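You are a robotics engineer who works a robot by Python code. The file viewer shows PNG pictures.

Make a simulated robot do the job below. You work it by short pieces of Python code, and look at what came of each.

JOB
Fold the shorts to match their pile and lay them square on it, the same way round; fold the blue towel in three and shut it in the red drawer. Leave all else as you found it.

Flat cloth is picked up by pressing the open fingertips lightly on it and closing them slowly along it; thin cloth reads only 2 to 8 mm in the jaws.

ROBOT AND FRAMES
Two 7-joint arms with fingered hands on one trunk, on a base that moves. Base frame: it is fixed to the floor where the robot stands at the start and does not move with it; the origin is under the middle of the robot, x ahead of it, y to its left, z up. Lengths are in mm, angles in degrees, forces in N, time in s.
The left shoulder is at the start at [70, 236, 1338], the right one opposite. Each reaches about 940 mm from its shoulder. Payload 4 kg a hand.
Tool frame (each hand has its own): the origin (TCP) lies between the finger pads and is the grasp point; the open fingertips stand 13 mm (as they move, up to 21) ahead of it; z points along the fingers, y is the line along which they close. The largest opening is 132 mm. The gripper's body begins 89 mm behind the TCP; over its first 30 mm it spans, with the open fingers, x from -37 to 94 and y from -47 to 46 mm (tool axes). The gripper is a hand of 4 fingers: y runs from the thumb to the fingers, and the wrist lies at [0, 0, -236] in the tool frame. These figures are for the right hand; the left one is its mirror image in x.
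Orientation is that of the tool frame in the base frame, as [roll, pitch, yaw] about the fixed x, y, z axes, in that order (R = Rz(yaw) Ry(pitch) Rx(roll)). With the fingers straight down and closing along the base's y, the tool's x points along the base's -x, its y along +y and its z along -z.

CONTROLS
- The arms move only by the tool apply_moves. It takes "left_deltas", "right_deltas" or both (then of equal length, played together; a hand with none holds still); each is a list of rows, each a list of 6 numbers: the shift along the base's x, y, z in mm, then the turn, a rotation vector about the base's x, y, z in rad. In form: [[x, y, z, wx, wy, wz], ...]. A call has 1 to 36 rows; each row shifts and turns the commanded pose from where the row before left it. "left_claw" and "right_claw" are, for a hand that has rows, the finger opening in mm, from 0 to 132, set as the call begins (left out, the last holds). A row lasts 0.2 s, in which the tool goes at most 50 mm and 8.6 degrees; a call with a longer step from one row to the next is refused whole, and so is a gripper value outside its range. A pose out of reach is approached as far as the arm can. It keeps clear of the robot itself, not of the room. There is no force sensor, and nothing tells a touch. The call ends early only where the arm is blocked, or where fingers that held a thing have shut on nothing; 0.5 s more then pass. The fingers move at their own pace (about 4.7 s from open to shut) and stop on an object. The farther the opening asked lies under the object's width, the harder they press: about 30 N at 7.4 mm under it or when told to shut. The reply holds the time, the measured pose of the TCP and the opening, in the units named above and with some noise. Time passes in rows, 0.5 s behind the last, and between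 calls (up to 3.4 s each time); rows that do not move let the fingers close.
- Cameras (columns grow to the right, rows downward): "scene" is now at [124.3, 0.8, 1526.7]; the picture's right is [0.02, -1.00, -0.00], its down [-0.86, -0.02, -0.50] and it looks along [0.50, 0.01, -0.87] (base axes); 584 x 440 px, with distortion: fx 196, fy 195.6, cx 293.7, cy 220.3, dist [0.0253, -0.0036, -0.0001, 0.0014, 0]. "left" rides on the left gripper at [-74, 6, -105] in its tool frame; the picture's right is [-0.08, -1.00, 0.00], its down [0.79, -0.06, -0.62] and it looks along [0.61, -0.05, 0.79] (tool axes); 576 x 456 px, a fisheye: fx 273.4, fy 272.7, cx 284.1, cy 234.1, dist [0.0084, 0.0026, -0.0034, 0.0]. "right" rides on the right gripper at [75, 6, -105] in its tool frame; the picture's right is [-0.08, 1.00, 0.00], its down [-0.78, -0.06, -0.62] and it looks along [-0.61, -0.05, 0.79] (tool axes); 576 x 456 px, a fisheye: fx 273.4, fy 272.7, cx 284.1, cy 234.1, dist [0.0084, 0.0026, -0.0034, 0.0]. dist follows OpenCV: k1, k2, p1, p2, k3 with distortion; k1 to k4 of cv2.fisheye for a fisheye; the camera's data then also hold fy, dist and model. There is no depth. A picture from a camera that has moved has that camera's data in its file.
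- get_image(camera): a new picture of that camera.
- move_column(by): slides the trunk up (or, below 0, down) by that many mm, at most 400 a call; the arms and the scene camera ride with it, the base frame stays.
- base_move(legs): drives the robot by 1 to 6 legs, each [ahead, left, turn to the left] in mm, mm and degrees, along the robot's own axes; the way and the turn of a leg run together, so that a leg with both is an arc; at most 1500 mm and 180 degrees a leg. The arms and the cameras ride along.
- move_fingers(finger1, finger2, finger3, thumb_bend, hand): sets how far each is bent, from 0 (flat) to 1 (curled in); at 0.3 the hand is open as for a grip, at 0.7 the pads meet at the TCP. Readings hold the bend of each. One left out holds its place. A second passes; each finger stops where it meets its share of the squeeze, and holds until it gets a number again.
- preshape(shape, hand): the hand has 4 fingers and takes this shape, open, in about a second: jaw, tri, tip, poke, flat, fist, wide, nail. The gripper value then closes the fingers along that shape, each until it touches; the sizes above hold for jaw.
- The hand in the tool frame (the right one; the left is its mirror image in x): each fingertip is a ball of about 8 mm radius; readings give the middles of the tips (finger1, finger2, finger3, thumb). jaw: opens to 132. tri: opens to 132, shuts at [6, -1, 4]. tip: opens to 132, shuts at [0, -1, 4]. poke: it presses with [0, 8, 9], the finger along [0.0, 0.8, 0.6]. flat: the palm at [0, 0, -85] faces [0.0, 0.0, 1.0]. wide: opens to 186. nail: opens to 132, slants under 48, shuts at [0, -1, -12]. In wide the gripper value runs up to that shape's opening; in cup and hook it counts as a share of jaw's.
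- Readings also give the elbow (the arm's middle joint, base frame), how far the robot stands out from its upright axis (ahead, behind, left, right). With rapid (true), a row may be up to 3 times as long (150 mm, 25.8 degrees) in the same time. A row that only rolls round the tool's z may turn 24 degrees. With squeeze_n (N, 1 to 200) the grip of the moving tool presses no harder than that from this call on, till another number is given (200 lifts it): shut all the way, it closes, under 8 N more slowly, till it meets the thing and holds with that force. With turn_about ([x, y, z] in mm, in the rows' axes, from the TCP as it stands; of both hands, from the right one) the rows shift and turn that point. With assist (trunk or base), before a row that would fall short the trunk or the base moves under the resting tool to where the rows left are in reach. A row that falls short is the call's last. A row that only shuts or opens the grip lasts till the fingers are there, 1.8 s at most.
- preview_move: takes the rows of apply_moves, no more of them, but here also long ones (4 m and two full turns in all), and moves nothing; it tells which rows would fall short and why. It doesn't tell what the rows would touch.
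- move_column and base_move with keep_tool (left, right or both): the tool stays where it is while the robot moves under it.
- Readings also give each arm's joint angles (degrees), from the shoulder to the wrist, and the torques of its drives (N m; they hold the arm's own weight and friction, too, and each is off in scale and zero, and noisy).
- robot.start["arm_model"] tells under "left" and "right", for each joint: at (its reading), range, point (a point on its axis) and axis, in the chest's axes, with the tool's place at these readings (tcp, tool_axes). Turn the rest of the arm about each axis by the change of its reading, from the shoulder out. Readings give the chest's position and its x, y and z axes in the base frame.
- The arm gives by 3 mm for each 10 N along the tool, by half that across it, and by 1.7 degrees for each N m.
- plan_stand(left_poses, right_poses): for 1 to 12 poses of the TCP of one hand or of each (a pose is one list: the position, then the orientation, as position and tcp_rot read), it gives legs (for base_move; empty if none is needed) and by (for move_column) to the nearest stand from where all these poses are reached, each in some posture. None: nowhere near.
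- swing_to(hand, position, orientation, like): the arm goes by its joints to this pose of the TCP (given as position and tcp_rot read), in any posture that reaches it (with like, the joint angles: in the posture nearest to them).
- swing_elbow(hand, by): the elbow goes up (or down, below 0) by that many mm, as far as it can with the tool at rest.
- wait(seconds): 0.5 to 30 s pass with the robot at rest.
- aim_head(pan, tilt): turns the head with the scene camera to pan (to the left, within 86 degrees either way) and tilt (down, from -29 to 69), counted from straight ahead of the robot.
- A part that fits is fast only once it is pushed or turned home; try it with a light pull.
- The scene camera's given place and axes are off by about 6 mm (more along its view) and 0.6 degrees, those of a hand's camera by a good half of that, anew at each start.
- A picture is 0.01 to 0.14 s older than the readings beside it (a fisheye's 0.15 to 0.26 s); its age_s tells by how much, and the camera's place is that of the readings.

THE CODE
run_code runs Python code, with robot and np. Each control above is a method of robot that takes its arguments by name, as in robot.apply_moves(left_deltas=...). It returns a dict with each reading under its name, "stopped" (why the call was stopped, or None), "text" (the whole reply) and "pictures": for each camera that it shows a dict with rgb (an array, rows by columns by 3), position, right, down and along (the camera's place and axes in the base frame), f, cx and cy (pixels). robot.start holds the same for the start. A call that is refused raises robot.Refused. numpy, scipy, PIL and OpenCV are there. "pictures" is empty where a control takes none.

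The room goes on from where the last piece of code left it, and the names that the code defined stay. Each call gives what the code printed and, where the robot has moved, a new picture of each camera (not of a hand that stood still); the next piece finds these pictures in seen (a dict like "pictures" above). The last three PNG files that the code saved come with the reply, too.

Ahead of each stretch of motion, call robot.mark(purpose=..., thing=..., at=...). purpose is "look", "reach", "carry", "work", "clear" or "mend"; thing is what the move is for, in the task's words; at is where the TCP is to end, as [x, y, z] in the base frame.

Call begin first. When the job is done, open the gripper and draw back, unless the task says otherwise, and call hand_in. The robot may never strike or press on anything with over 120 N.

Request:
begin()

```text
The code runs in /workdir/runs/start0.
clock: 0.0
left_position: [494.2, 163.5, 876.8]
left_tcp_rot: [179.9, 0.1, -179.9]
left_opening: 131.8
left_shape: jaw
left_bend: [0.3, 0.3, 0.3, 0.3]
left_fingertips: [[-23.3, 74.7, 5.1], [0.4, 74.2, 5.0], [22.1, 74.8, 5.2], [0.3, -75.5, 3.7]]
left_joint angles: [10.5, 4.0, -17.3, 104.3, 16.8, -113.8, 91.1]
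left_joint torques: [11.36, -0.77, 1.4, 7.47, -0.01, 0.02, -0.05]
left_elbow: [162.9, 250.0, 1001.8]
right_position: [368.4, -189.1, 817.9]
right_tcp_rot: [-179.8, 0.2, 179.6]
right_opening: 131.9
right_shape: jaw
right_bend: [0.3, 0.3, 0.3, 0.3]
right_fingertips: [[22.5, 73.2, 5.2], [0.0, 74.3, 5.2], [-22.4, 73.5, 5.4], [-0.1, -74.4, 3.3]]
right_joint angles: [65.3, 43.8, -100.8, 115.3, -71.5, -28.2, 69.1]
right_joint torques: [21.27, 1.15, 7.72, 3.64, 0.02, 0.1, -0.08]
right_elbow: [315.0, -454.0, 1219.1]
trunk travel left (down, up): [-817.0, 123.0]
robot x, y, heading: [-2.4, -0.8, -0.1]
stands out: [590.0, 290.0, 310.0, 530.0]
chest position: [3.9, -1.0, 1337.2]
chest axes: [[1.0, 0.0, -0.0029], [0.0, 1.0, 0.0006], [0.0029, -0.0006, 1.0]]
head pan, tilt: [1.4, 59.7]
at 0 s; pictures: scene, right, left
```

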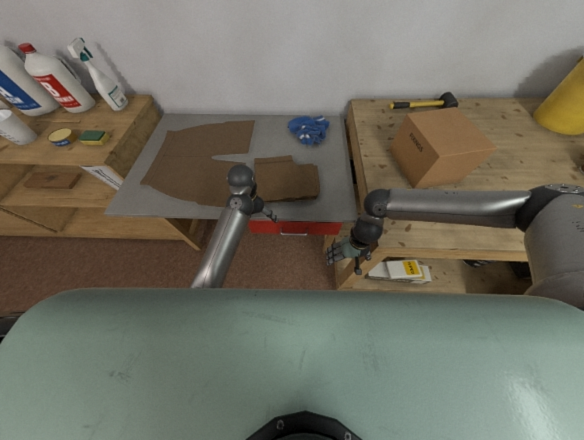

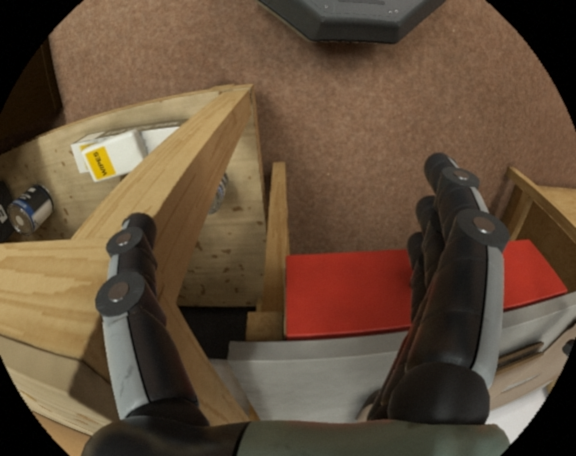

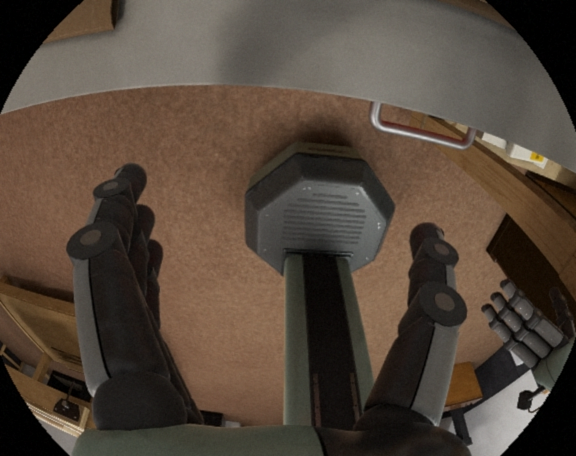

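```python
import numpy as np, cv2, os
from PIL import Image
s=robot.start
print(s.keys())
for k,v in s['pictures'].items():
    print(k,{a:(b if a!='rgb' else b.shape) for a,b in v.items()})
print(s['arm_model'])
def crop(p,box,sc=5,name='c.png'):
    im=Image.fromarray(p['rgb'] if isinstance(p,dict) else p).crop(box)
    im=im.resize((im.width*sc,im.height*sc),Image.BICUBIC); im.save(name); return im
crop(s['pictures']['scene'],(90,90,380,260),5,'a.png')
print(os.listdir('.'))
```

```text
dict_keys(['stopped', 'text', 'clock', 'left_position', 'left_tcp_rot', 'left_opening', 'left_shape', 'left_bend', 'left_fingertips', 'left_joint angles', 'left_joint torques', 'left_elbow', 'right_position', 'right_tcp_rot', 'right_opening', 'right_shape', 'right_bend', 'right_fingertips', 'right_joint angles', 'right_joint torques', 'right_elbow', 'trunk travel left (down, up)', 'robot x, y, heading', 'stands out', 'chest position', 'chest axes', 'head pan, tilt', 'pictures', 'arm_model'])
scene {'position': array([1.2430e+02, 8.0000e-01, 1.5267e+03]), 'right': array([ 2.390e-02, -9.997e-01, -6.000e-04]), 'down': array([-0.865 , -0.0204, -0.5013]), 'along': array([ 0.5012,  0.0125, -0.8653]), 'f': 196.0, 'cx': 293.7, 'cy': 220.3, 'fy': 195.6, 'dist': array([ 0.0253, -0.0036, -0.0001,  0.0014,  0.    ]), 'model': 'radial', 'age_s': 0.073, 'rgb': (440, 584, 3)}
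right {'position': array([ 294.9, -182. ,  921. ]), 'right': array([ 0.0853,  0.9963, -0.0021]), 'down': array([ 0.7831, -0.0657,  0.6184]), 'along': array([ 0.616 , -0.0544, -0.7859]), 'f': 273.4, 'cx': 284.1, 'cy': 234.1, 'fy': 272.7, 'dist': array([ 0.0084,  0.0026, -0.0034,  0.    ]), 'model': 'fisheye', 'age_s': 0.176, 'rgb': (456, 576, 3)}
left {'position': array([567.8, 169.9, 982.5]), 'right': array([ 0.0784, -0.9969, -0.0031]), 'down': array([-0.7855, -0.0637,  0.6156]), 'along': array([-0.6139, -0.0458, -0.788 ]), 'f': 273.4, 'cx': 284.1, 'cy': 234.1, 'fy': 272.7, 'dist': array([ 0.0084,  0.0026, -0.0034,  0.    ]), 'model': 'fisheye', 'age_s': 0.215, 'rgb': (456, 576, 3)}
{'left': {'at': [10.5, 4.01, -17.31, 104.29, 16.76, -113.85, 91.14], 'range': [[-66.0, 170.0], [-23.0, 147.0], [-147.0, 147.0], [2.0, 144.0], [-84.0, 84.0], [-115.0, 115.0], [-172.0, 172.0]], 'point': [[66.1, 163.0, 0.4], [66.1, 236.3, 0.3], [85.3, 243.5, -101.8], [159.8, 251.0, -335.3], [415.7, 165.5, -253.6], [487.3, 164.2, -221.3], [487.7, 164.2, -276.3]], 'axis': [[0.0, -1.0, 0.0006], [0.9827, 0.0001, 0.1852], [-0.1847, -0.0693, 0.9803], [-0.28, -0.9525, -0.1201], [-0.4115, 0.006, 0.9114], [-0.018, -0.9998, -0.0015], [-0.008, -0.0014, 1.0]], 'slides': [False, False, False, False, False, False, False], 'tcp': [489.1, 164.5, -457.6], 'tool_axes': [[-1.0, -0.0019, -0.008], [-0.0019, 1.0, 0.0013], [0.008, 0.0014, -1.0]]}, 'right': {'at': [65.3, 43.78, -100.8, 115.31, -71.5, -28.24, 69.06], 'range': [[-66.0, 170.0], [-23.0, 147.0], [-147.0, 147.0], [2.0, 144.0], [-84.0, 84.0], [-115.0, 115.0], [-172.0, 172.0]], 'point': [[66.1, -161.5, 0.6], [66.1, -234.7, 0.6], [134.5, -306.9, -30.6], [311.2, -452.9, -117.6], [395.4, -200.6, -211.0], [361.4, -187.4, -280.6], [361.9, -187.6, -335.6]], 'axis':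 [[0.0, -1.0, 0.0006], [-0.4151, -0.0005, -0.9098], [0.6568, -0.6921, -0.2993], [0.5257, 0.1357, 0.8398], [0.8249, -0.3226, -0.4642], [0.364, 0.9314, -0.0006], [0.0092, -0.0042, -0.9999]], 'slides': [False, False, False, False, False, False, False], 'tcp': [363.6, -188.4, -516.9], 'tool_axes': [[-0.9999, 0.0071, -0.0093], [0.0071, 1.0, -0.0042], [0.0092, -0.0042, -0.9999]]}}
['now.json', '.link', '.new', 'a.png', '.mark', '.shown', 'printed.txt', 'pics']
at 0 s; pictures: a.png
```

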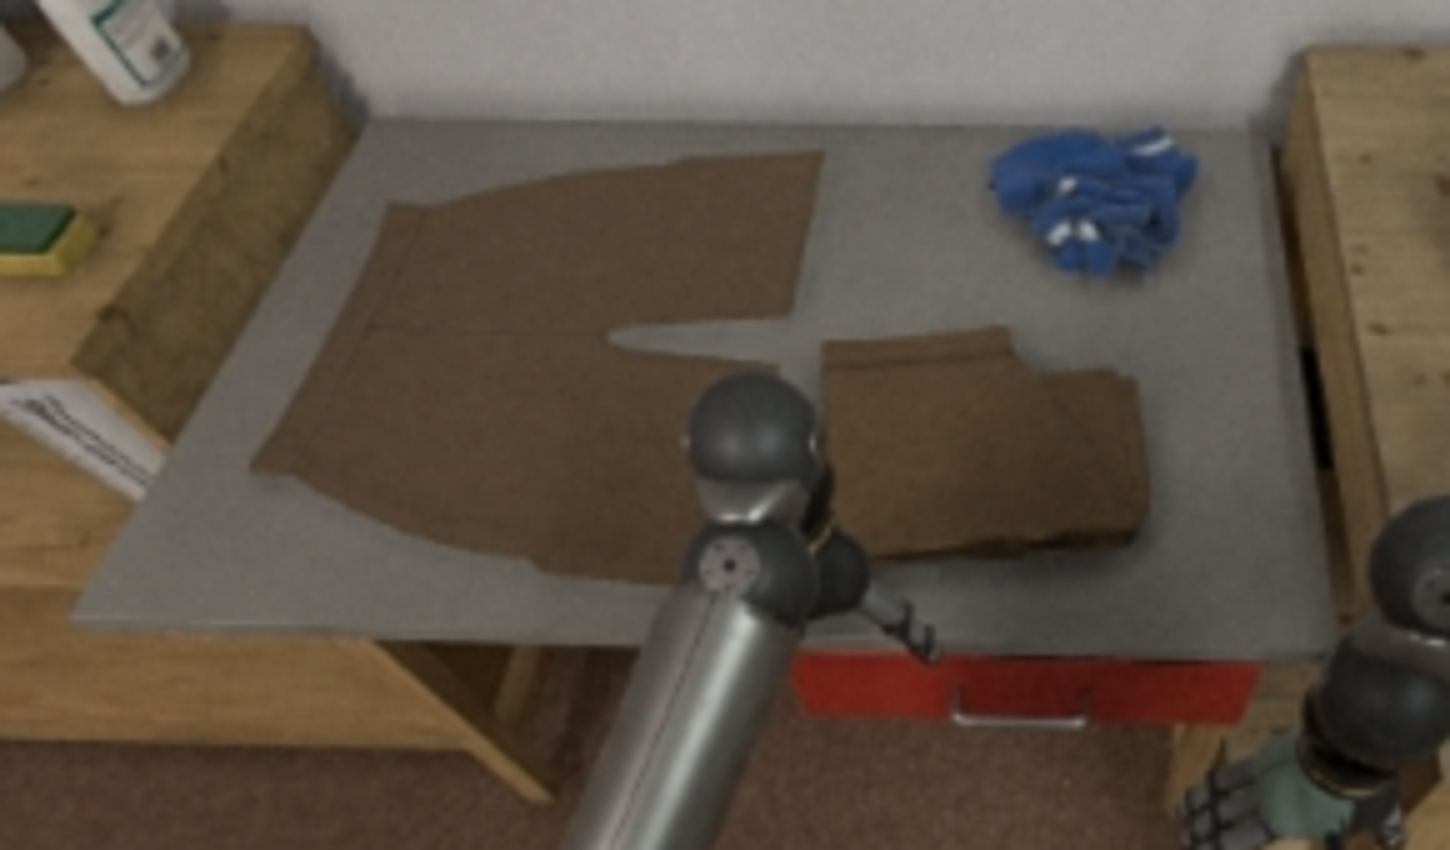

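```python
from scipy.spatial.transform import Rotation as Rot
def K(p): return np.array([[p['f'],0,p['cx']],[0,p.get('fy',p['f']),p['cy']],[0,0,1.]])
def Rc(p): return np.array([p['right'],p['down'],p['along']],float)
def ray(p,uv):
    uv=np.array(uv,float).reshape(-1,1,2)
    if p['model']=='fisheye': n=cv2.fisheye.undistortPoints(uv,K(p),np.array(p['dist'],float))
    else: n=cv2.undistortPoints(uv,K(p),np.array(p['dist'],float))
    n=n.reshape(-1,2); d=np.c_[n,np.ones(len(n))]@Rc(p)
    return d/np.linalg.norm(d,axis=1)[:,None]
def onz(p,uv,z):
    d=ray(p,uv); o=np.array(p['position'],float)
    return o+d*((z-o[2])/d[:,2])[:,None]
def proj(p,X):
    X=np.array(X,float).reshape(-1,3); c=(X-p['position'])@Rc(p).T
    if p['model']=='fisheye':
        r=np.hypot(c[:,0],c[:,1]); th=np.arctan2(r,c[:,2]); k=p['dist']
        td=th*(1+k[0]*th**2+k[1]*th**4+k[2]*th**6+k[3]*th**8)
        s_=td/np.maximum(r,1e-9)
        return np.c_[p['f']*c[:,0]*s_+p['cx'],p['fy']*c[:,1]*s_+p['cy']]
    uv,_=cv2.projectPoints(c.reshape(-1,1,3),np.zeros(3),np.zeros(3),K(p),np.array(p['dist'],float))
    return uv.reshape(-1,2)
def tri(obs):
    A=np.zeros((3,3));b=np.zeros(3)
    for p,uv in obs:
        d=ray(p,uv)[0];M=np.eye(3)-np.outer(d,d);A+=M;b+=M@p['position']
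    X=np.linalg.solve(A,b)
    return X,[np.round(proj(p,X)[0]-uv,1) for p,uv in obs]
def avg(cam,n=8):
    ps=[robot.get_image(camera=cam)['pictures'][cam] for i in range(n)]
    p=dict(ps[-1]); p['rgb']=np.mean([q['rgb'].astype(float) for q in ps],0).round().astype(np.uint8)
    for k in ['position','right','down','along']: p[k]=np.mean([q[k] for q in ps],0)
    return p
def ortho(p,z,xr=(450,1100),yr=(-250,800),sc=1.3,name='o.png',gain=1.5,grid=50,marks=None):
    xs=np.arange(xr[1],xr[0],-1/sc); ys=np.arange(yr[1],yr[0],-1/sc)
    Y,X=np.meshgrid(ys,xs); P=np.c_[X.ravel(),Y.ravel(),np.full(X.size,z)]
    uv=proj(p,P).astype(np.float32).reshape(X.shape+(2,))
    im=cv2.remap(p['rgb'],uv[...,0],uv[...,1],cv2.INTER_CUBIC)
    im=np.clip(im.astype(float)*gain,0,255).astype(np.uint8); raw=im.copy()
    if grid:
        ov=im.copy()
        for x in range(int(np.ceil(xr[0]/grid))*grid,xr[1],grid):
            r=int((xr[1]-x)*sc); cv2.line(ov,(0,r),(im.shape[1],r),(255,255,0),1)
        for y in range(int(np.ceil(yr[0]/grid))*grid,yr[1],grid):
            c=int((yr[1]-y)*sc); cv2.line(ov,(c,0),(c,im.shape[0]),(255,255,0),1)
        im=cv2.addWeighted(im,.8,ov,.2,0)
        for x in range(int(np.ceil(xr[0]/grid))*grid,xr[1],grid):
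            cv2.putText(im,str(x),(2,int((xr[1]-x)*sc)-2),0,.45,(255,255,0),1)
        for y in range(int(np.ceil(yr[0]/grid))*grid,yr[1],grid):
            cv2.putText(im,str(y),(int((yr[1]-y)*sc)+2,12),0,.45,(255,255,0),1)
    for m in marks or []:
        cv2.circle(im,(int((yr[1]-m[1])*sc),int((xr[1]-m[0])*sc)),4,(255,0,255),1)
    if name: Image.fromarray(im).save(name)
    return raw
def zoom(p,box,sc=5,name='c.png',gain=1.3,step=10):
    im=Image.fromarray(np.clip(p['rgb']*float(gain),0,255).astype(np.uint8)).crop(box)
    im=np.array(im.resize((im.width*sc,im.height*sc),Image.BICUBIC))
    if step:
      for u in range((box[0]//step+1)*step,box[2],step):
        c=int((u-box[0]+.5)*sc); cv2.line(im,(c,0),(c,8),(255,255,0),1); cv2.putText(im,str(u),(c-12,20),0,.38,(255,255,0),1)
      for v in range((box[1]//step+1)*step,box[3],step):
        r=int((v-box[1]+.5)*sc); cv2.line(im,(0,r),(8,r),(255,255,0),1); cv2.putText(im,str(v),(10,r+4),0,.38,(255,255,0),1)
    Image.fromarray(im).save(name)
S0=avg('scene',12);L0=avg('left',4);R0=avg('right',4)
zoom(S0,(235,105,375,245),9,'a.png',1.6)
zoom(L0,(0,0,576,200),3,'b.png',1.3,20)
zoom(R0,(176,200,576,456),3,'c.png',1.3,20)
```

```text
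at 0 s; pictures: a.png, b.png, c.png
```

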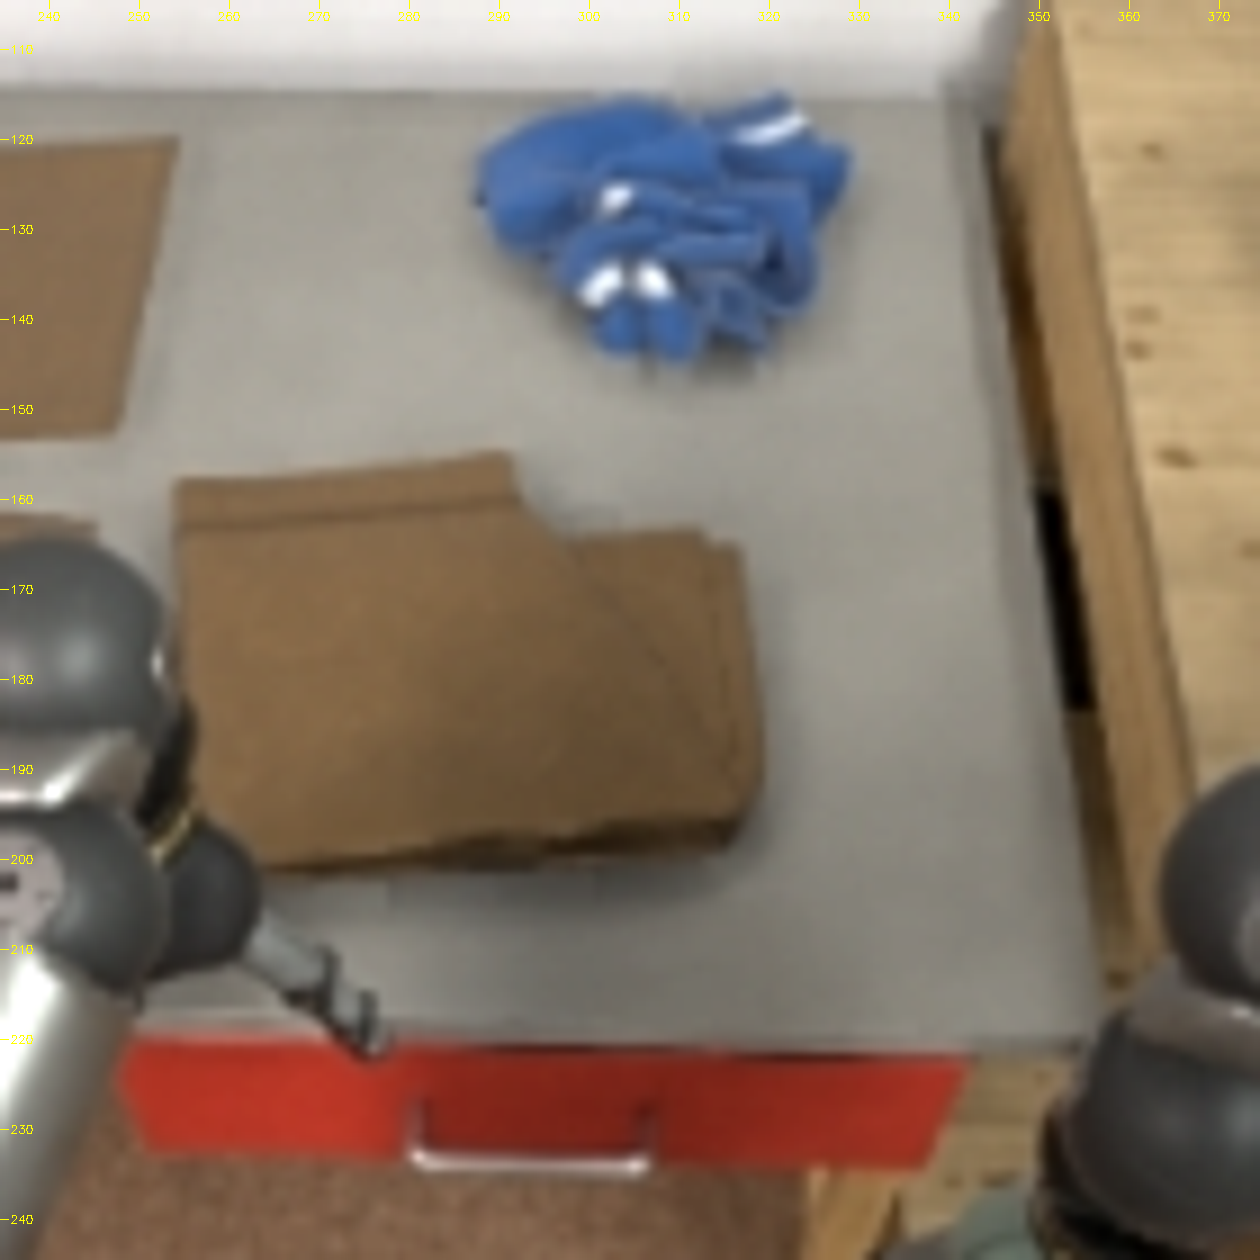

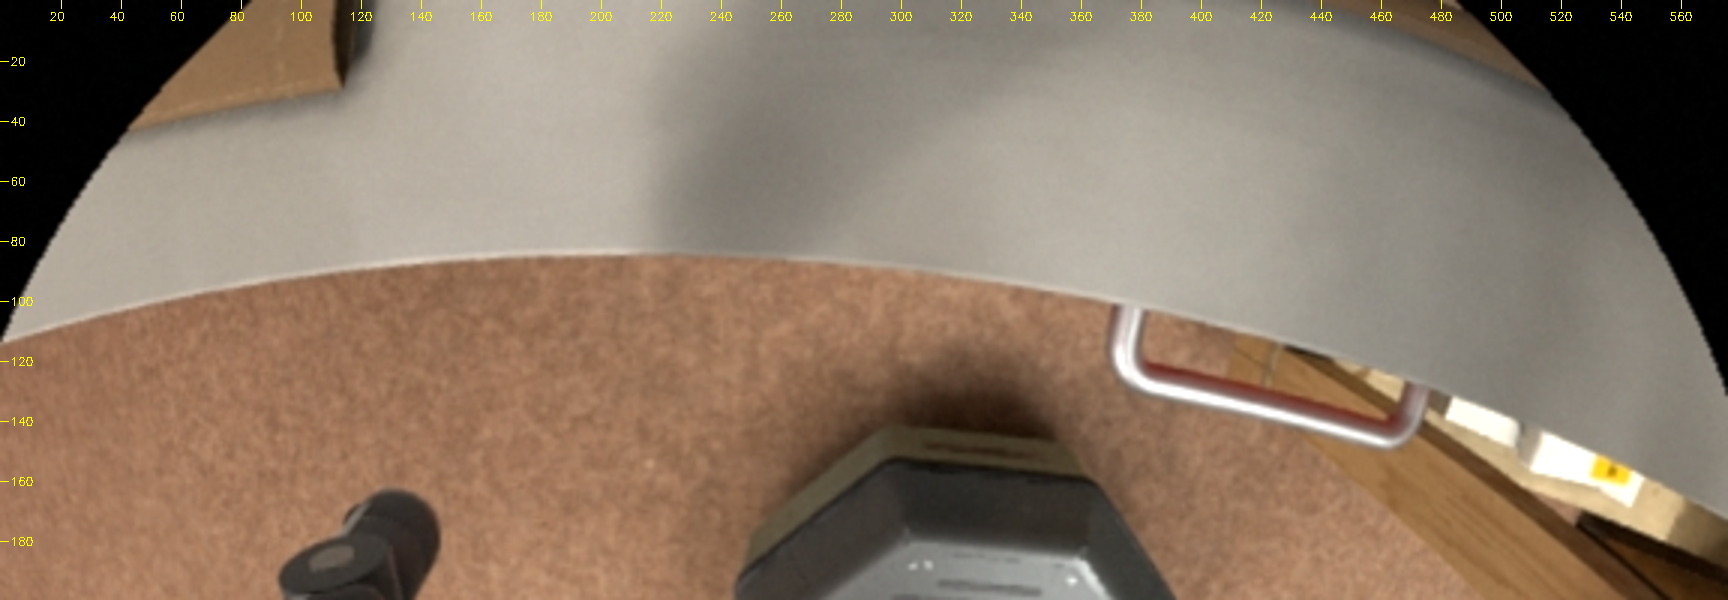

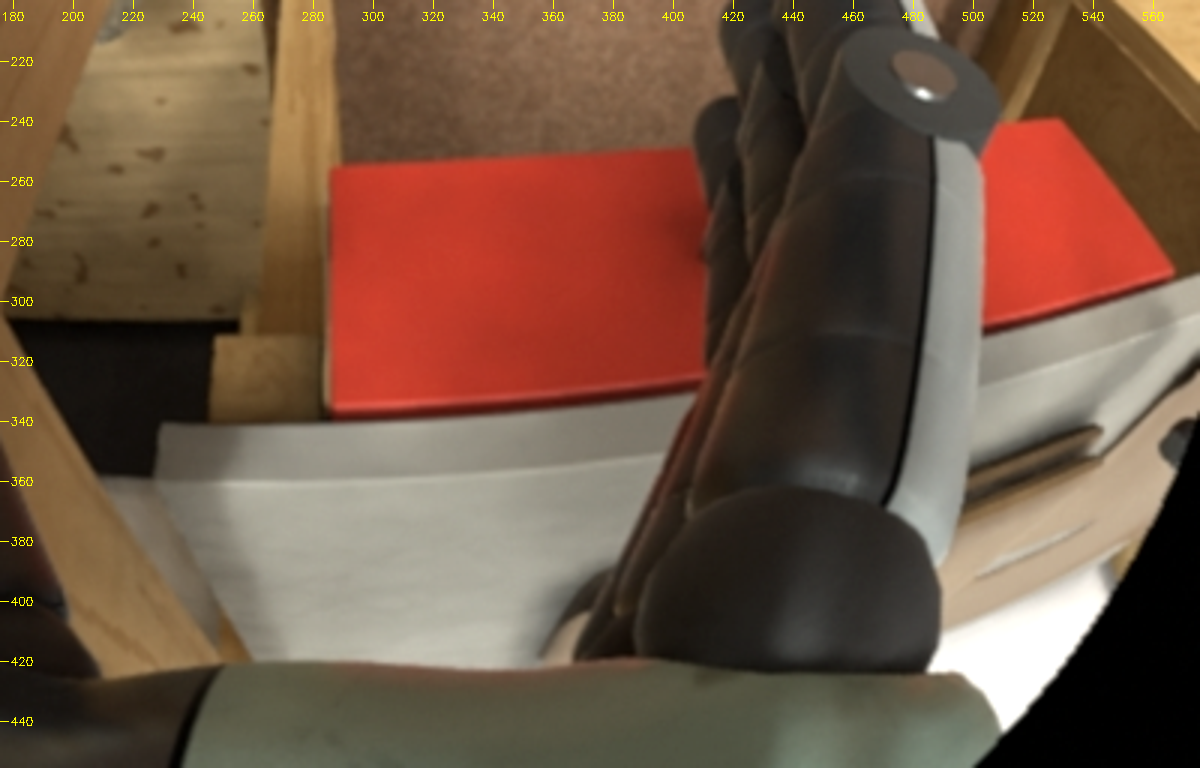

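```python
np.set_printoptions(precision=1,suppress=True)
print('table FR',tri([(R0,(227,359.5)),(S0,(357,219.5))]))
print('dr BR',tri([(R0,(286,256)),(S0,(337.5,234.5))]))
print('dr BL',tri([(R0,(529,239.5)),(S0,(250.5,232.5))]))
print('dr TR',tri([(R0,(286,337)),(S0,(341.5,222.5))]))
print('dr TL',tri([(R0,(566,289.5)),(S0,(247.5,220.5))]))
print('h L',tri([(L0,(375,123)),(S0,(280.7,233.3))]))
print('h R',tri([(L0,(467,146)),(S0,(306.3,234))]))
for z in [760,770,780,790,800]:
    print(z,onz(L0,[(40,104),(210,83),(370,100),(560,163)],z)[:,:2].tolist(), onz(S0,[(106,213.5),(200,216.5),(357,219.5)],z)[:,:2].round(),onz(R0,[(227,359.5),(340,357),(560,308)],z)[:,:2].round())
```

```text
table FR (array([ 559. , -263.7,  794. ]), [array([ 2. , -0.2]), array([0.5, 0. ])])
dr BR (array([ 561.8, -205.6,  634.4]), [array([-2. ,  1.3]), array([-0.6,  0.3])])
dr BL (array([554.5, 226.8, 652.4]), [array([-0.2,  0.5]), array([-0.1,  0.2])])
dr TR (array([ 558.5, -201.8,  766.6]), [array([ 0.9, -0.4]), array([ 0.2, -0.1])])
dr TL (array([551.1, 216.6, 775.8]), [array([-0.6,  1.3]), array([-0.2,  0.4])])
h L (array([514.4,  73.9, 727.5]), [array([ 4.9, -1.6]), array([-1. ,  0.6])])
h R (array([512.3, -42.7, 726.9]), [array([ 4.3, -1.7]), array([-0.8,  0.9])])
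760 [[542.6405814318068, 418.35455864484766], [541.3362616630023, 227.31978735000644], [538.1238960149761, 98.33869903498419], [534.8200296787763, -177.3557306177061]] [[ 584.  865.]
 [ 578.  439.]
 [ 579. -274.]] [[ 630. -289.]
 [ 634. -137.]
 [ 636.  298.]]
770 [[543.7713418168942, 407.1880616271017], [542.5256431612944, 224.73912275000615], [539.4576534974491, 101.55493728060289], [536.30227553591, -161.74873148882043]] [[ 578.  854.]
 [ 572.  434.]
 [ 573. -270.]] [[ 610. -282.]
 [ 613. -140.]
 [ 615.  268.]]
780 [[544.9021022019815, 396.0215646093557], [543.7150246595863, 222.15845815000586], [540.7914109799221, 104.77117552622157], [537.7845213930436, -146.14173235993476]] [[ 572.  843.]
 [ 566.  428.]
 [ 567. -266.]] [[ 589. -275.]
 [ 592. -143.]
 [ 594.  238.]]
790 [[546.0328625870688, 384.8550675916098], [544.9044061578784, 219.5777935500056], [542.1251684623951, 107.98741377184027], [539.2667672501773, -130.5347332310491]] [[ 566.  831.]
 [ 561.  422.]
 [ 561. -263.]] [[ 568. -269.]
 [ 571. -145.]
 [ 573.  208.]]
800 [[547.1636229721562, 373.6885705738638], [546.0937876561704, 216.99712895000528], [543.458925944868, 111.20365201745895], [540.7490131073109, -114.92773410216344]] [[ 560.  820.]
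 [ 555.  416.]
 [ 556. -259.]] [[ 547. -262.]
 [ 550. -148.]
 [ 552.  179.]]
at 0 s; pictures: none, as the robot has not moved
```

```python
ZT=798
ortho(S0,ZT,(480,1300),(-350,900),1.2,'a.png',1.7)
ortho(S0,ZT+25,(550,950),(-200,250),2.5,'b.png',2.0)
zoom(S0,(130,110,270,220),9,'c.png',2.0)
```

```text
at 0 s; pictures: a.png, b.png, c.png
```

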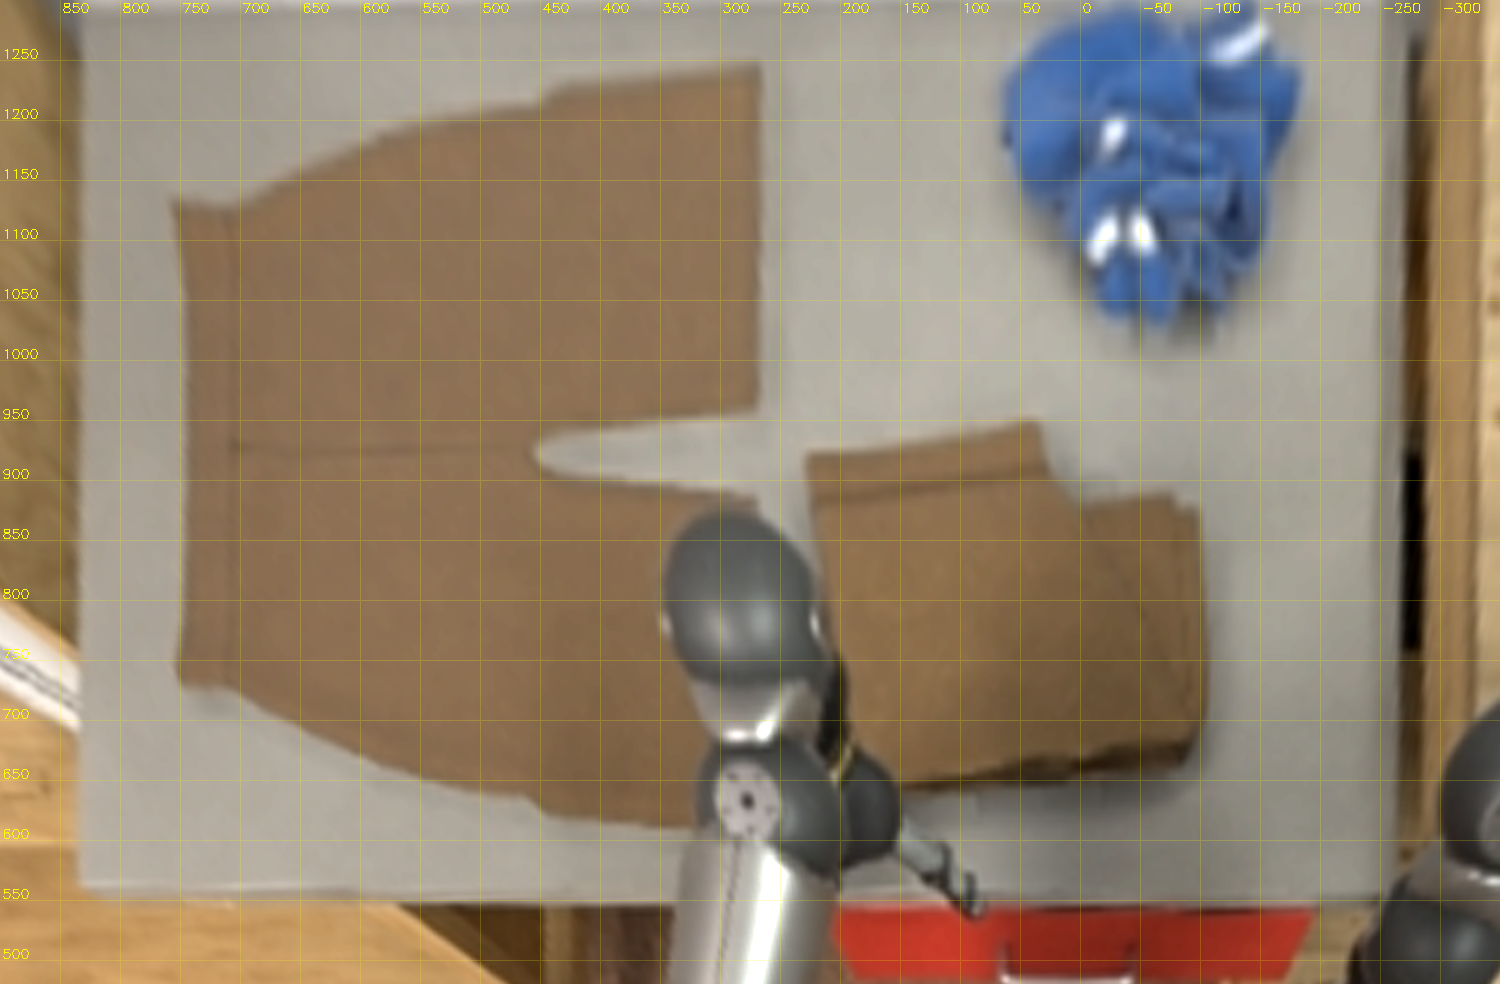

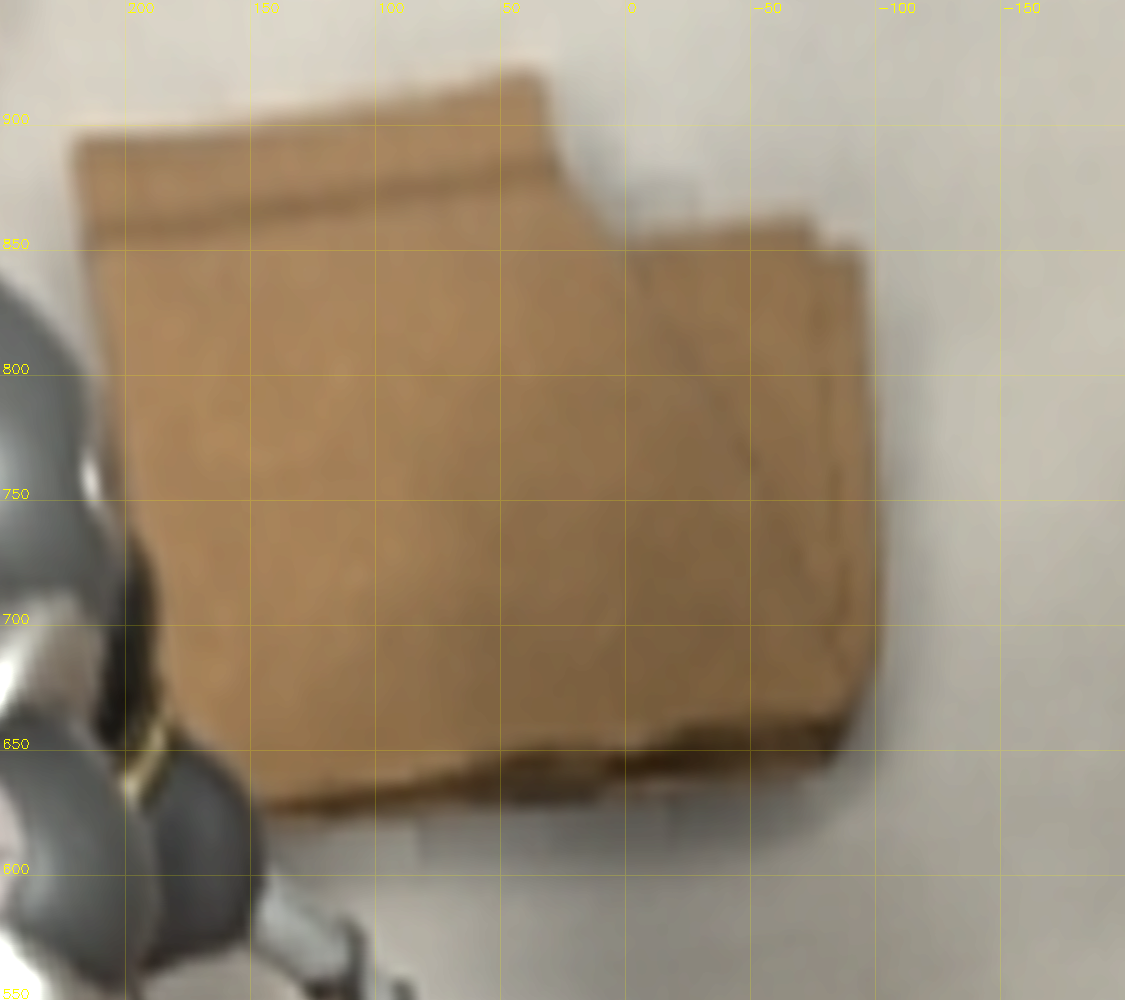

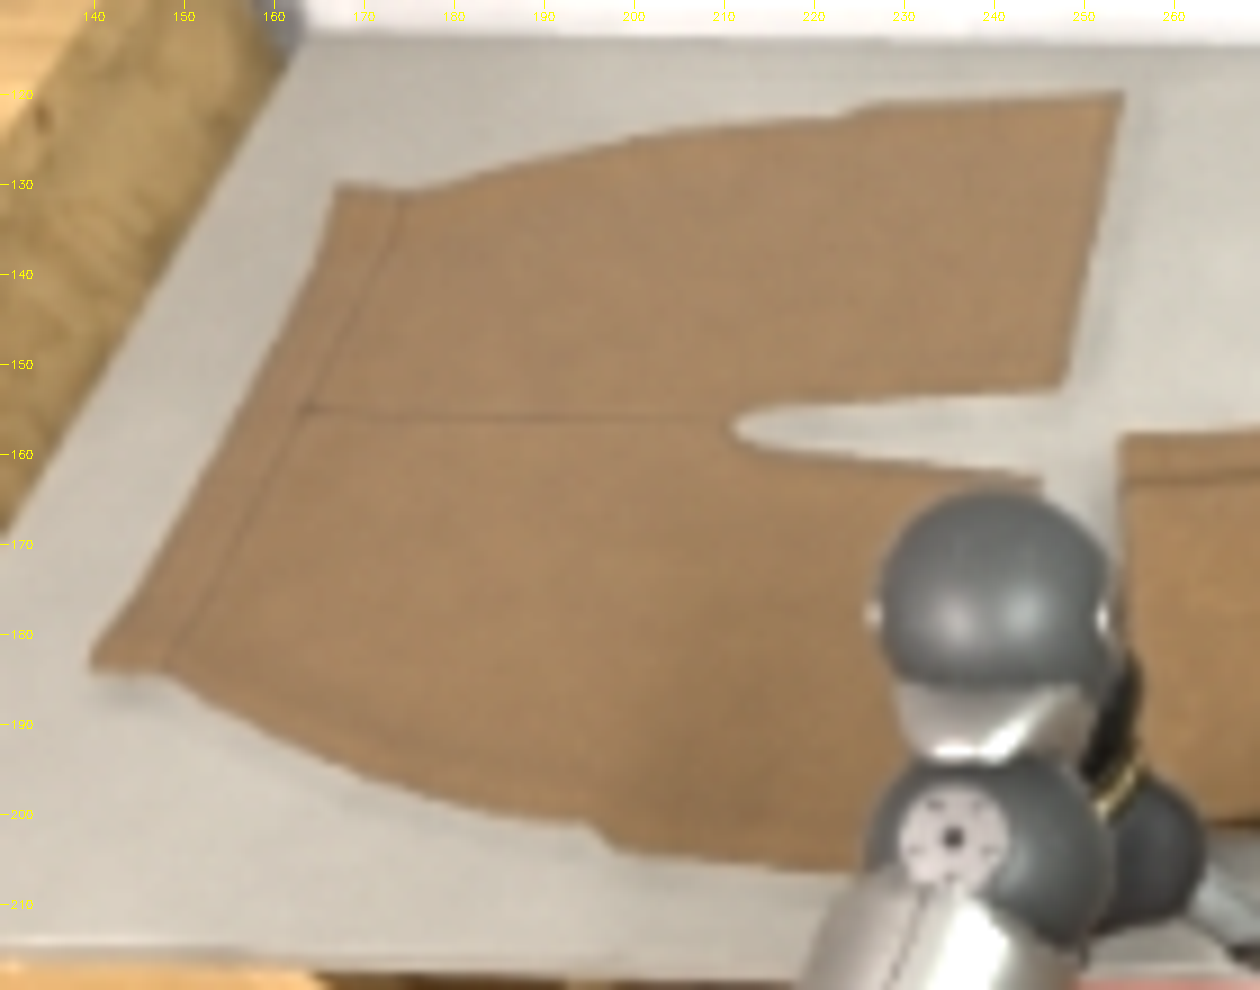

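```python
for z in [0,100,200,260]:
    print(z,onz(L0,[(297,142),(352,146),(247,188),(394,205),(285,253),(350,257)],z)[:,:2].round().tolist())
print('colR',onz(R0,[(315,41),(395,41)],100))
print('leg',onz(R0,[(272,163),(286,163)],0), onz(S0,[(199,250)],0))
for z in [900,1000,1100,1200]: print(z,onz(L0,[(285,420),(360,420)],z).round().tolist())
print(ray(L0,[(285,420),(285,260),(300,260),(312,420)]))
def ori(zdir,ydir):
    z=np.array(zdir,float);z/=np.linalg.norm(z);y=np.array(ydir,float);y-=z*(y@z);y/=np.linalg.norm(y)
    return Rot.from_matrix(np.c_[np.cross(y,z),y,z])
def eul(R): return [float(a) for a in R.as_euler('xyz',degrees=True)]
for tilt in [0,15,30,45]:
  t=np.radians(tilt); zd=[np.sin(t),0,-np.cos(t)]
  for nm,yl,yr in [('closeY',[0,1,0],[0,-1,0]),('closeX fingers far',[1,0,0],[1,0,0])]:
    try:
        r=robot.plan_stand(left_poses=[[1105,720,812]+eul(ori(zd,yl)),[745,720,820]+eul(ori(zd,yl))],right_poses=[[1215,300,812]+eul(ori(zd,yr)),[630,300,820]+eul(ori(zd,yr))])
        print(tilt,nm,r['text'])
    except Exception as e: print(e)
```

```text
0 [[241.0, 99.0], [248.0, -111.0], [29.0, 283.0], [5.0, -360.0], [-313.0, 99.0], [-316.0, -226.0]]
100 [[274.0, 106.0], [281.0, -83.0], [84.0, 271.0], [63.0, -306.0], [-223.0, 107.0], [-226.0, -186.0]]
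200 [[307.0, 114.0], [313.0, -54.0], [139.0, 260.0], [120.0, -252.0], [-134.0, 114.0], [-136.0, -146.0]]
260 [[327.0, 118.0], [333.0, -37.0], [172.0, 253.0], [154.0, -220.0], [-80.0, 118.0], [-82.0, -121.0]]
colR [[268.5 -96.  100. ]
 [261.4 138.2 100. ]]
leg [[ 685.5 -261.4    0. ]
 [ 689.9 -210.9    0. ]] [[706.8 796.7   0. ]]
900 [[215.0, 141.0, 900.0], [197.0, 39.0, 900.0]]
1000 [[643.0, 176.0, 1000.0], [646.0, 198.0, 1000.0]]
1100 [[1071.0, 211.0, 1100.0], [1096.0, 356.0, 1100.0]]
1200 [[1499.0, 245.0, 1200.0], [1546.0, 514.0, 1200.0]]
[[-1.  -0.1 -0.2]
 [-0.7 -0.1 -0.7]
 [-0.7 -0.1 -0.7]
 [-1.  -0.2 -0.2]]
0 closeY legs: [[525.0, 450.0, 0.0], [0.0, 0.0, 15.0]]
by: 0.0
0 closeX fingers far legs: [[525.0, 450.0, 0.0], [0.0, 0.0, 15.0]]
by: 0.0
15 closeY legs: [[525.0, 525.0, 0.0], [0.0, 0.0, 15.0]]
by: 0.0
15 closeX fingers far legs: [[525.0, 450.0, 0.0], [0.0, 0.0, 15.0]]
by: 0.0
30 closeY legs: [[525.0, 525.0, 0.0], [0.0, 0.0, 15.0]]
by: 0.0
30 closeX fingers far legs: [[525.0, 525.0, 0.0], [0.0, 0.0, 15.0]]
by: 0.0
45 closeY legs: [[525.0, 450.0, 0.0]]
by: 0.0
45 closeX fingers far legs: [[525.0, 450.0, 0.0]]
by: 0.0
at 0 s; pictures: scene
```

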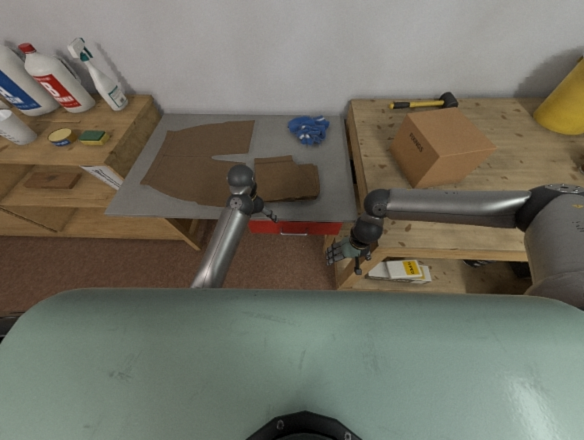

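```python
zoom(L0,(30,0,150,60),10,'a.png',1.5)
zoom(R0,(480,290,576,420),9,'b.png',1.1)
print(onz(L0,[(113,29),(110,5),(116,5),(43,43)],802), onz(R0,[(541,343),(500,360),(540,353)],803))
from scipy.optimize import least_squares
AM=s['arm_model']
def fk(h,q):
    m=AM[h]; R=np.eye(3); t=np.zeros(3); pts=[]
    for i in range(7):
        a=np.array(m['axis'][i]);a=a/np.linalg.norm(a);p=np.array(m['point'][i])
        pts.append(R@p+t)
        Ri=Rot.from_rotvec(a*np.radians(q[i]-m['at'][i])).as_matrix()
        t=R@(p-Ri@p)+t; R=R@Ri
    return R@np.array(m['tcp'])+t, R@np.array(m['tool_axes']).T, pts
def ik(h,pos,Rw,base=(0,0,0),cz=1337,q0=None,tries=6):
    B=Rot.from_euler('z',base[2],degrees=True).as_matrix()
    pc=B.T@(np.array(pos,float)-[base[0],base[1],cz])-[6,0,0]; Rc_=B.T@Rw.as_matrix()
    rg=np.array(AM[h]['range']); lo,hi=rg[:,0]+3,rg[:,1]-3; mid=(lo+hi)/2
    def f(q,qr):
        p,R,_=fk(h,q); return np.r_[p-pc,Rot.from_matrix(R@Rc_.T).as_rotvec()*300,(q-qr)*0.004]
    best=None; rs=np.random.RandomState(0)
    for k in range(tries):
        qi=np.clip(q0,lo+.1,hi-.1) if (q0 is not None and k==0) else lo+(hi-lo)*(0.2+0.6*rs.rand(7))
        r=least_squares(f,qi,bounds=(lo,hi),args=(mid if q0 is None else np.array(q0),),max_nfev=60)
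        e=np.linalg.norm(r.fun[:6])
        if best is None or e<best[0]-.3: best=(e,r.x)
        if e<.5: break
    el=B@(fk(h,best[1])[2][3]+[6,0,0])+[base[0],base[1],cz]
    return round(best[0],1),best[1].round(),el.round()
print(fk('left',s['left_joint angles'])[:2])
import time;t0=time.time()
print(ik('left',[1125,740,815],ori([0,0,-1],[0,1,0]),(500,450,0),1237),time.time()-t0)
```

```text
[[591.8 287.  802. ]
 [610.4 289.6 802. ]
 [609.2 284.5 802. ]
 [598.1 358.3 802. ]] [[657.6 222.4 803. ]
 [665.2 124.1 803. ]
 [717.5 272.9 803. ]]
(array([ 489.3,  164.4, -457.5]), array([[-1., -0.,  0.],
       [-0.,  1.,  0.],
       [-0.,  0., -1.]]))
(np.float64(0.0), array([  31.,    4.,    2.,   79.,    8., -110.,   79.]), array([779., 712., 958.])) 0.15943312644958496
at 0 s; pictures: a.png, b.png
```

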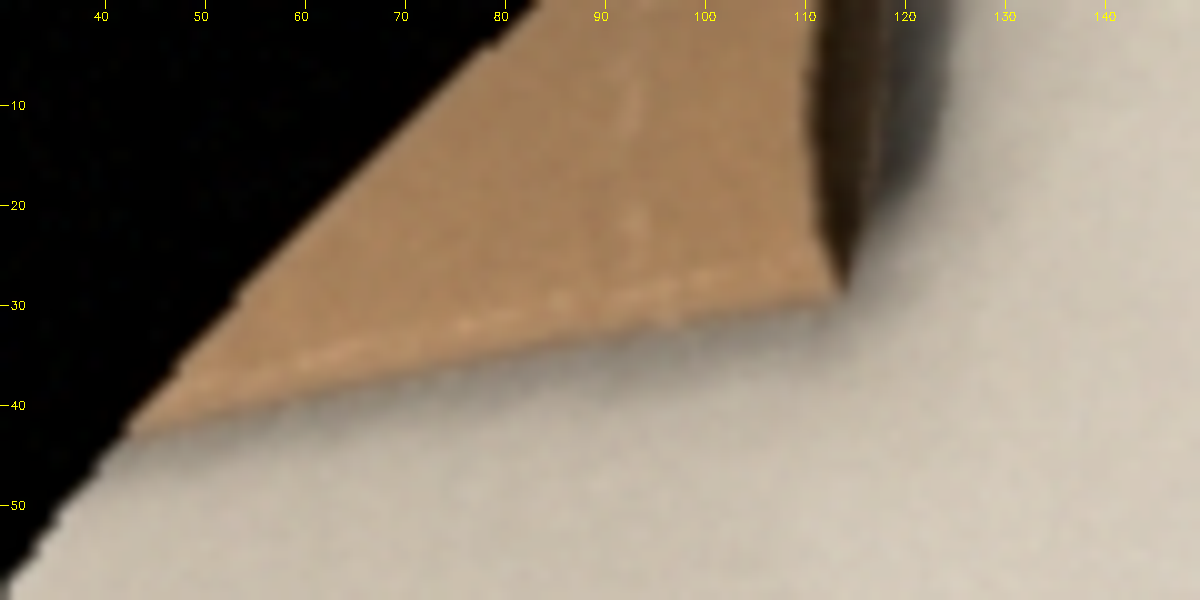

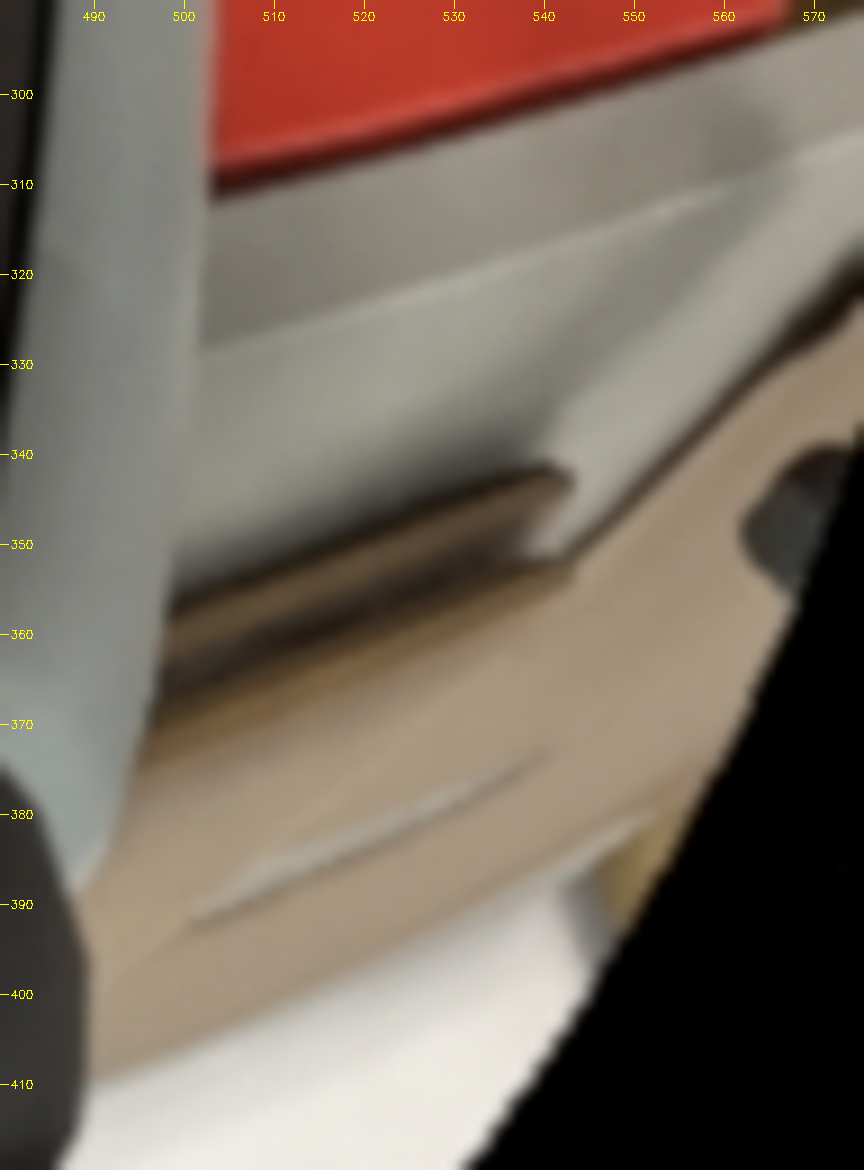

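```python
def zt(t,az=0):
    t=np.radians(t);a=np.radians(az);return np.array([np.sin(t)*np.cos(a),np.sin(t)*np.sin(a),-np.cos(t)])
for base in [(430,460,0),(500,460,0)]:
  for cz in [1337,1260]:
    print('---',base,cz)
    for h,pos,R in [('left',[740,735,815],ori(zt(0),[1,0,0])),('left',[930,735,980],ori(zt(0),[1,0,0])),('left',[1125,735,825],ori(zt(0),[1,0,0])),
                    ('right',[605,310,815],ori(zt(0),[1,0,0])),('right',[920,310,1060],ori(zt(10),[1,0,0])),('right',[1235,310,825],ori(zt(10),[1,0,0])),
                    ('left',[935,490,815],ori(zt(0),[0,-1,0])),('left',[935,490,815],ori(zt(0),[0,1,0])),('right',[1195,490,815],ori(zt(0),[0,1,0])),('right',[1195,490,815],ori(zt(0),[0,-1,0]))]:
        print(h,pos,*ik(h,pos,R,base,cz,tries=4))
```

```text
--- (430, 460, 0) 1337
left [740, 735, 815] 0.0 [ -25.    4.    1.  126.   18. -102.  -17.] [ 386.  720. 1009.]
left [930, 735, 980] 0.0 [  92.   50. -100.  106.  -81.   -1.  145.] [ 747.  945. 1339.]
left [1125, 735, 825] 0.0 [ 55.  10.  -8.  24. -46. -74.  42.] [ 802.  751. 1167.]
right [605, 310, 815] 0.0 [-29.  36. -46. 137.  25. -92.  31.] [ 379.   37. 1071.]
right [920, 310, 1060] 7.6 [ 103.   38. -100.  118.  -81.   -1.  169.] [ 789.   36. 1398.]
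right [1235, 310, 825] 35.4 [ 62.  -6.  -5.  10.   0. -59.   8.] [ 822.  264. 1204.]
left [935, 490, 815] 0.0 [ 61.  12. -84.  73. -81. -26.  57.] [ 808.  737. 1175.]
left [935, 490, 815] 0.0 [  67.   12.  -93.   75.  -76.  -19. -119.] [ 820.  737. 1200.]
right [1195, 490, 815] 70.2 [ 61. -19. -10.  10.   0. -65. -69.] [ 804.  341. 1206.]
right [1195, 490, 815] 70.2 [ 61. -19. -10.  10.   0. -65. 111.] [ 804.  341. 1206.]
--- (430, 460, 0) 1260
left [740, 735, 815] 0.0 [ 60.  65. -87. 135. -81. -26. 157.] [ 653.  999. 1175.]
left [930, 735, 980] 0.0 [ 109.   50. -110.  109.  -81.   10.  148.] [ 739.  942. 1331.]
left [1125, 735, 825] 0.0 [ 53.   7.   9.  39. -58. -94.  47.] [ 796.  741. 1077.]
right [605, 310, 815] 36.6 [  35.   39. -116.  141.   81. -111.   30.] [ 657.   27. 1019.]
right [920, 310, 1060] 10.0 [-63. 143.  77. 118. -81.  12. 169.] [ 768.   40. 1389.]
right [1235, 310, 825] 14.0 [ 68.  -6.  -4.  10.   0. -67.   7.] [ 834.  266. 1162.]
left [935, 490, 815] 0.0 [ 76.  14. -95.  84. -81. -12.  70.] [ 837.  749. 1178.]
left [935, 490, 815] 0.0 [  76.   14.  -95.   84.  -81.  -12. -110.] [ 837.  749. 1178.]
right [1195, 490, 815] 49.5 [ 67. -19.  -8.  10.   0. -73. -69.] [ 815.  345. 1163.]
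right [1195, 490, 815] 49.6 [ 67. -19.  -8.  10.   0. -73. 111.] [ 815.  345. 1163.]
--- (500, 460, 0) 1337
left [740, 735, 815] 0.0 [-33.  21. -17. 133.  59. -99. -33.] [ 420.  814. 1046.]
left [930, 735, 980] 0.0 [  92.   57. -102.  121.  -81.   -4.  153.] [ 786.  972. 1340.]
left [1125, 735, 825] 0.0 [ 41.  10.   4.  47. -79. -86.  70.] [ 823.  758. 1102.]
right [605, 310, 815] 0.0 [-21.  51. -65. 140.   9. -86.  65.] [ 499.  -28. 1110.]
right [920, 310, 1060] 41.5 [101.  46. -97. 129. -81.  -1. 169.] [ 833.   -2. 1384.]
right [1235, 310, 825] 0.0 [ 50.  -0. -14.  33. -28. -70.  38.] [ 860.  233. 1141.]
left [935, 490, 815] 0.0 [ 62.  16. -90.  90. -81. -27.  72.] [ 874.  761. 1175.]
left [935, 490, 815] 0.0 [  12.    4.  -46.   96.   44. -107.   93.] [ 667.  697. 1002.]
right [1195, 490, 815] 21.1 [ 59. -20. -12.  10.  -1. -70. -66.] [ 867.  350. 1199.]
right [1195, 490, 815] 21.1 [ 59. -20. -12.  10.  -1. -70. 114.] [ 867.  350. 1199.]
--- (500, 460, 0) 1260
left [740, 735, 815] 15.6 [ 48.  69. -82. 141. -81. -32. 158.] [ 689. 1010. 1161.]
left [930, 735, 980] 0.0 [-42. 137.  32. 127. -54.  15. 161.] [ 768.  920. 1442.]
left [1125, 735, 825] 0.0 [  31.   -1.   11.   77.  -19. -109.    9.] [780. 699. 980.]
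right [605, 310, 815] 56.5 [ -51.   -7.   -7.  141.  -81. -104.   80.] [ 326.  271. 1018.]
right [920, 310, 1060] 45.2 [-63. 136.  80. 128. -81.  14. 169.] [ 814.    4. 1380.]
right [1235, 310, 825] 0.0 [ 45.  -5.  -7.  53.   0. -88.   8.] [ 838.  258. 1038.]
left [935, 490, 815] 0.0 [ 77.  16. -98. 100. -81. -15.  83.] [ 904.  765. 1178.]
left [935, 490, 815] 18.1 [   5.   -3.  -29.  108.   -0. -112.  120.] [633. 661. 919.]
right [1195, 490, 815] 0.3 [ 65. -20. -11.  12.  -8. -79. -59.] [ 879.  349. 1151.]
right [1195, 490, 815] 0.3 [ 65. -20. -11.  13.  -8. -79. 121.] [ 879.  349. 1151.]
at 0 s; pictures: none, as the robot has not moved
```

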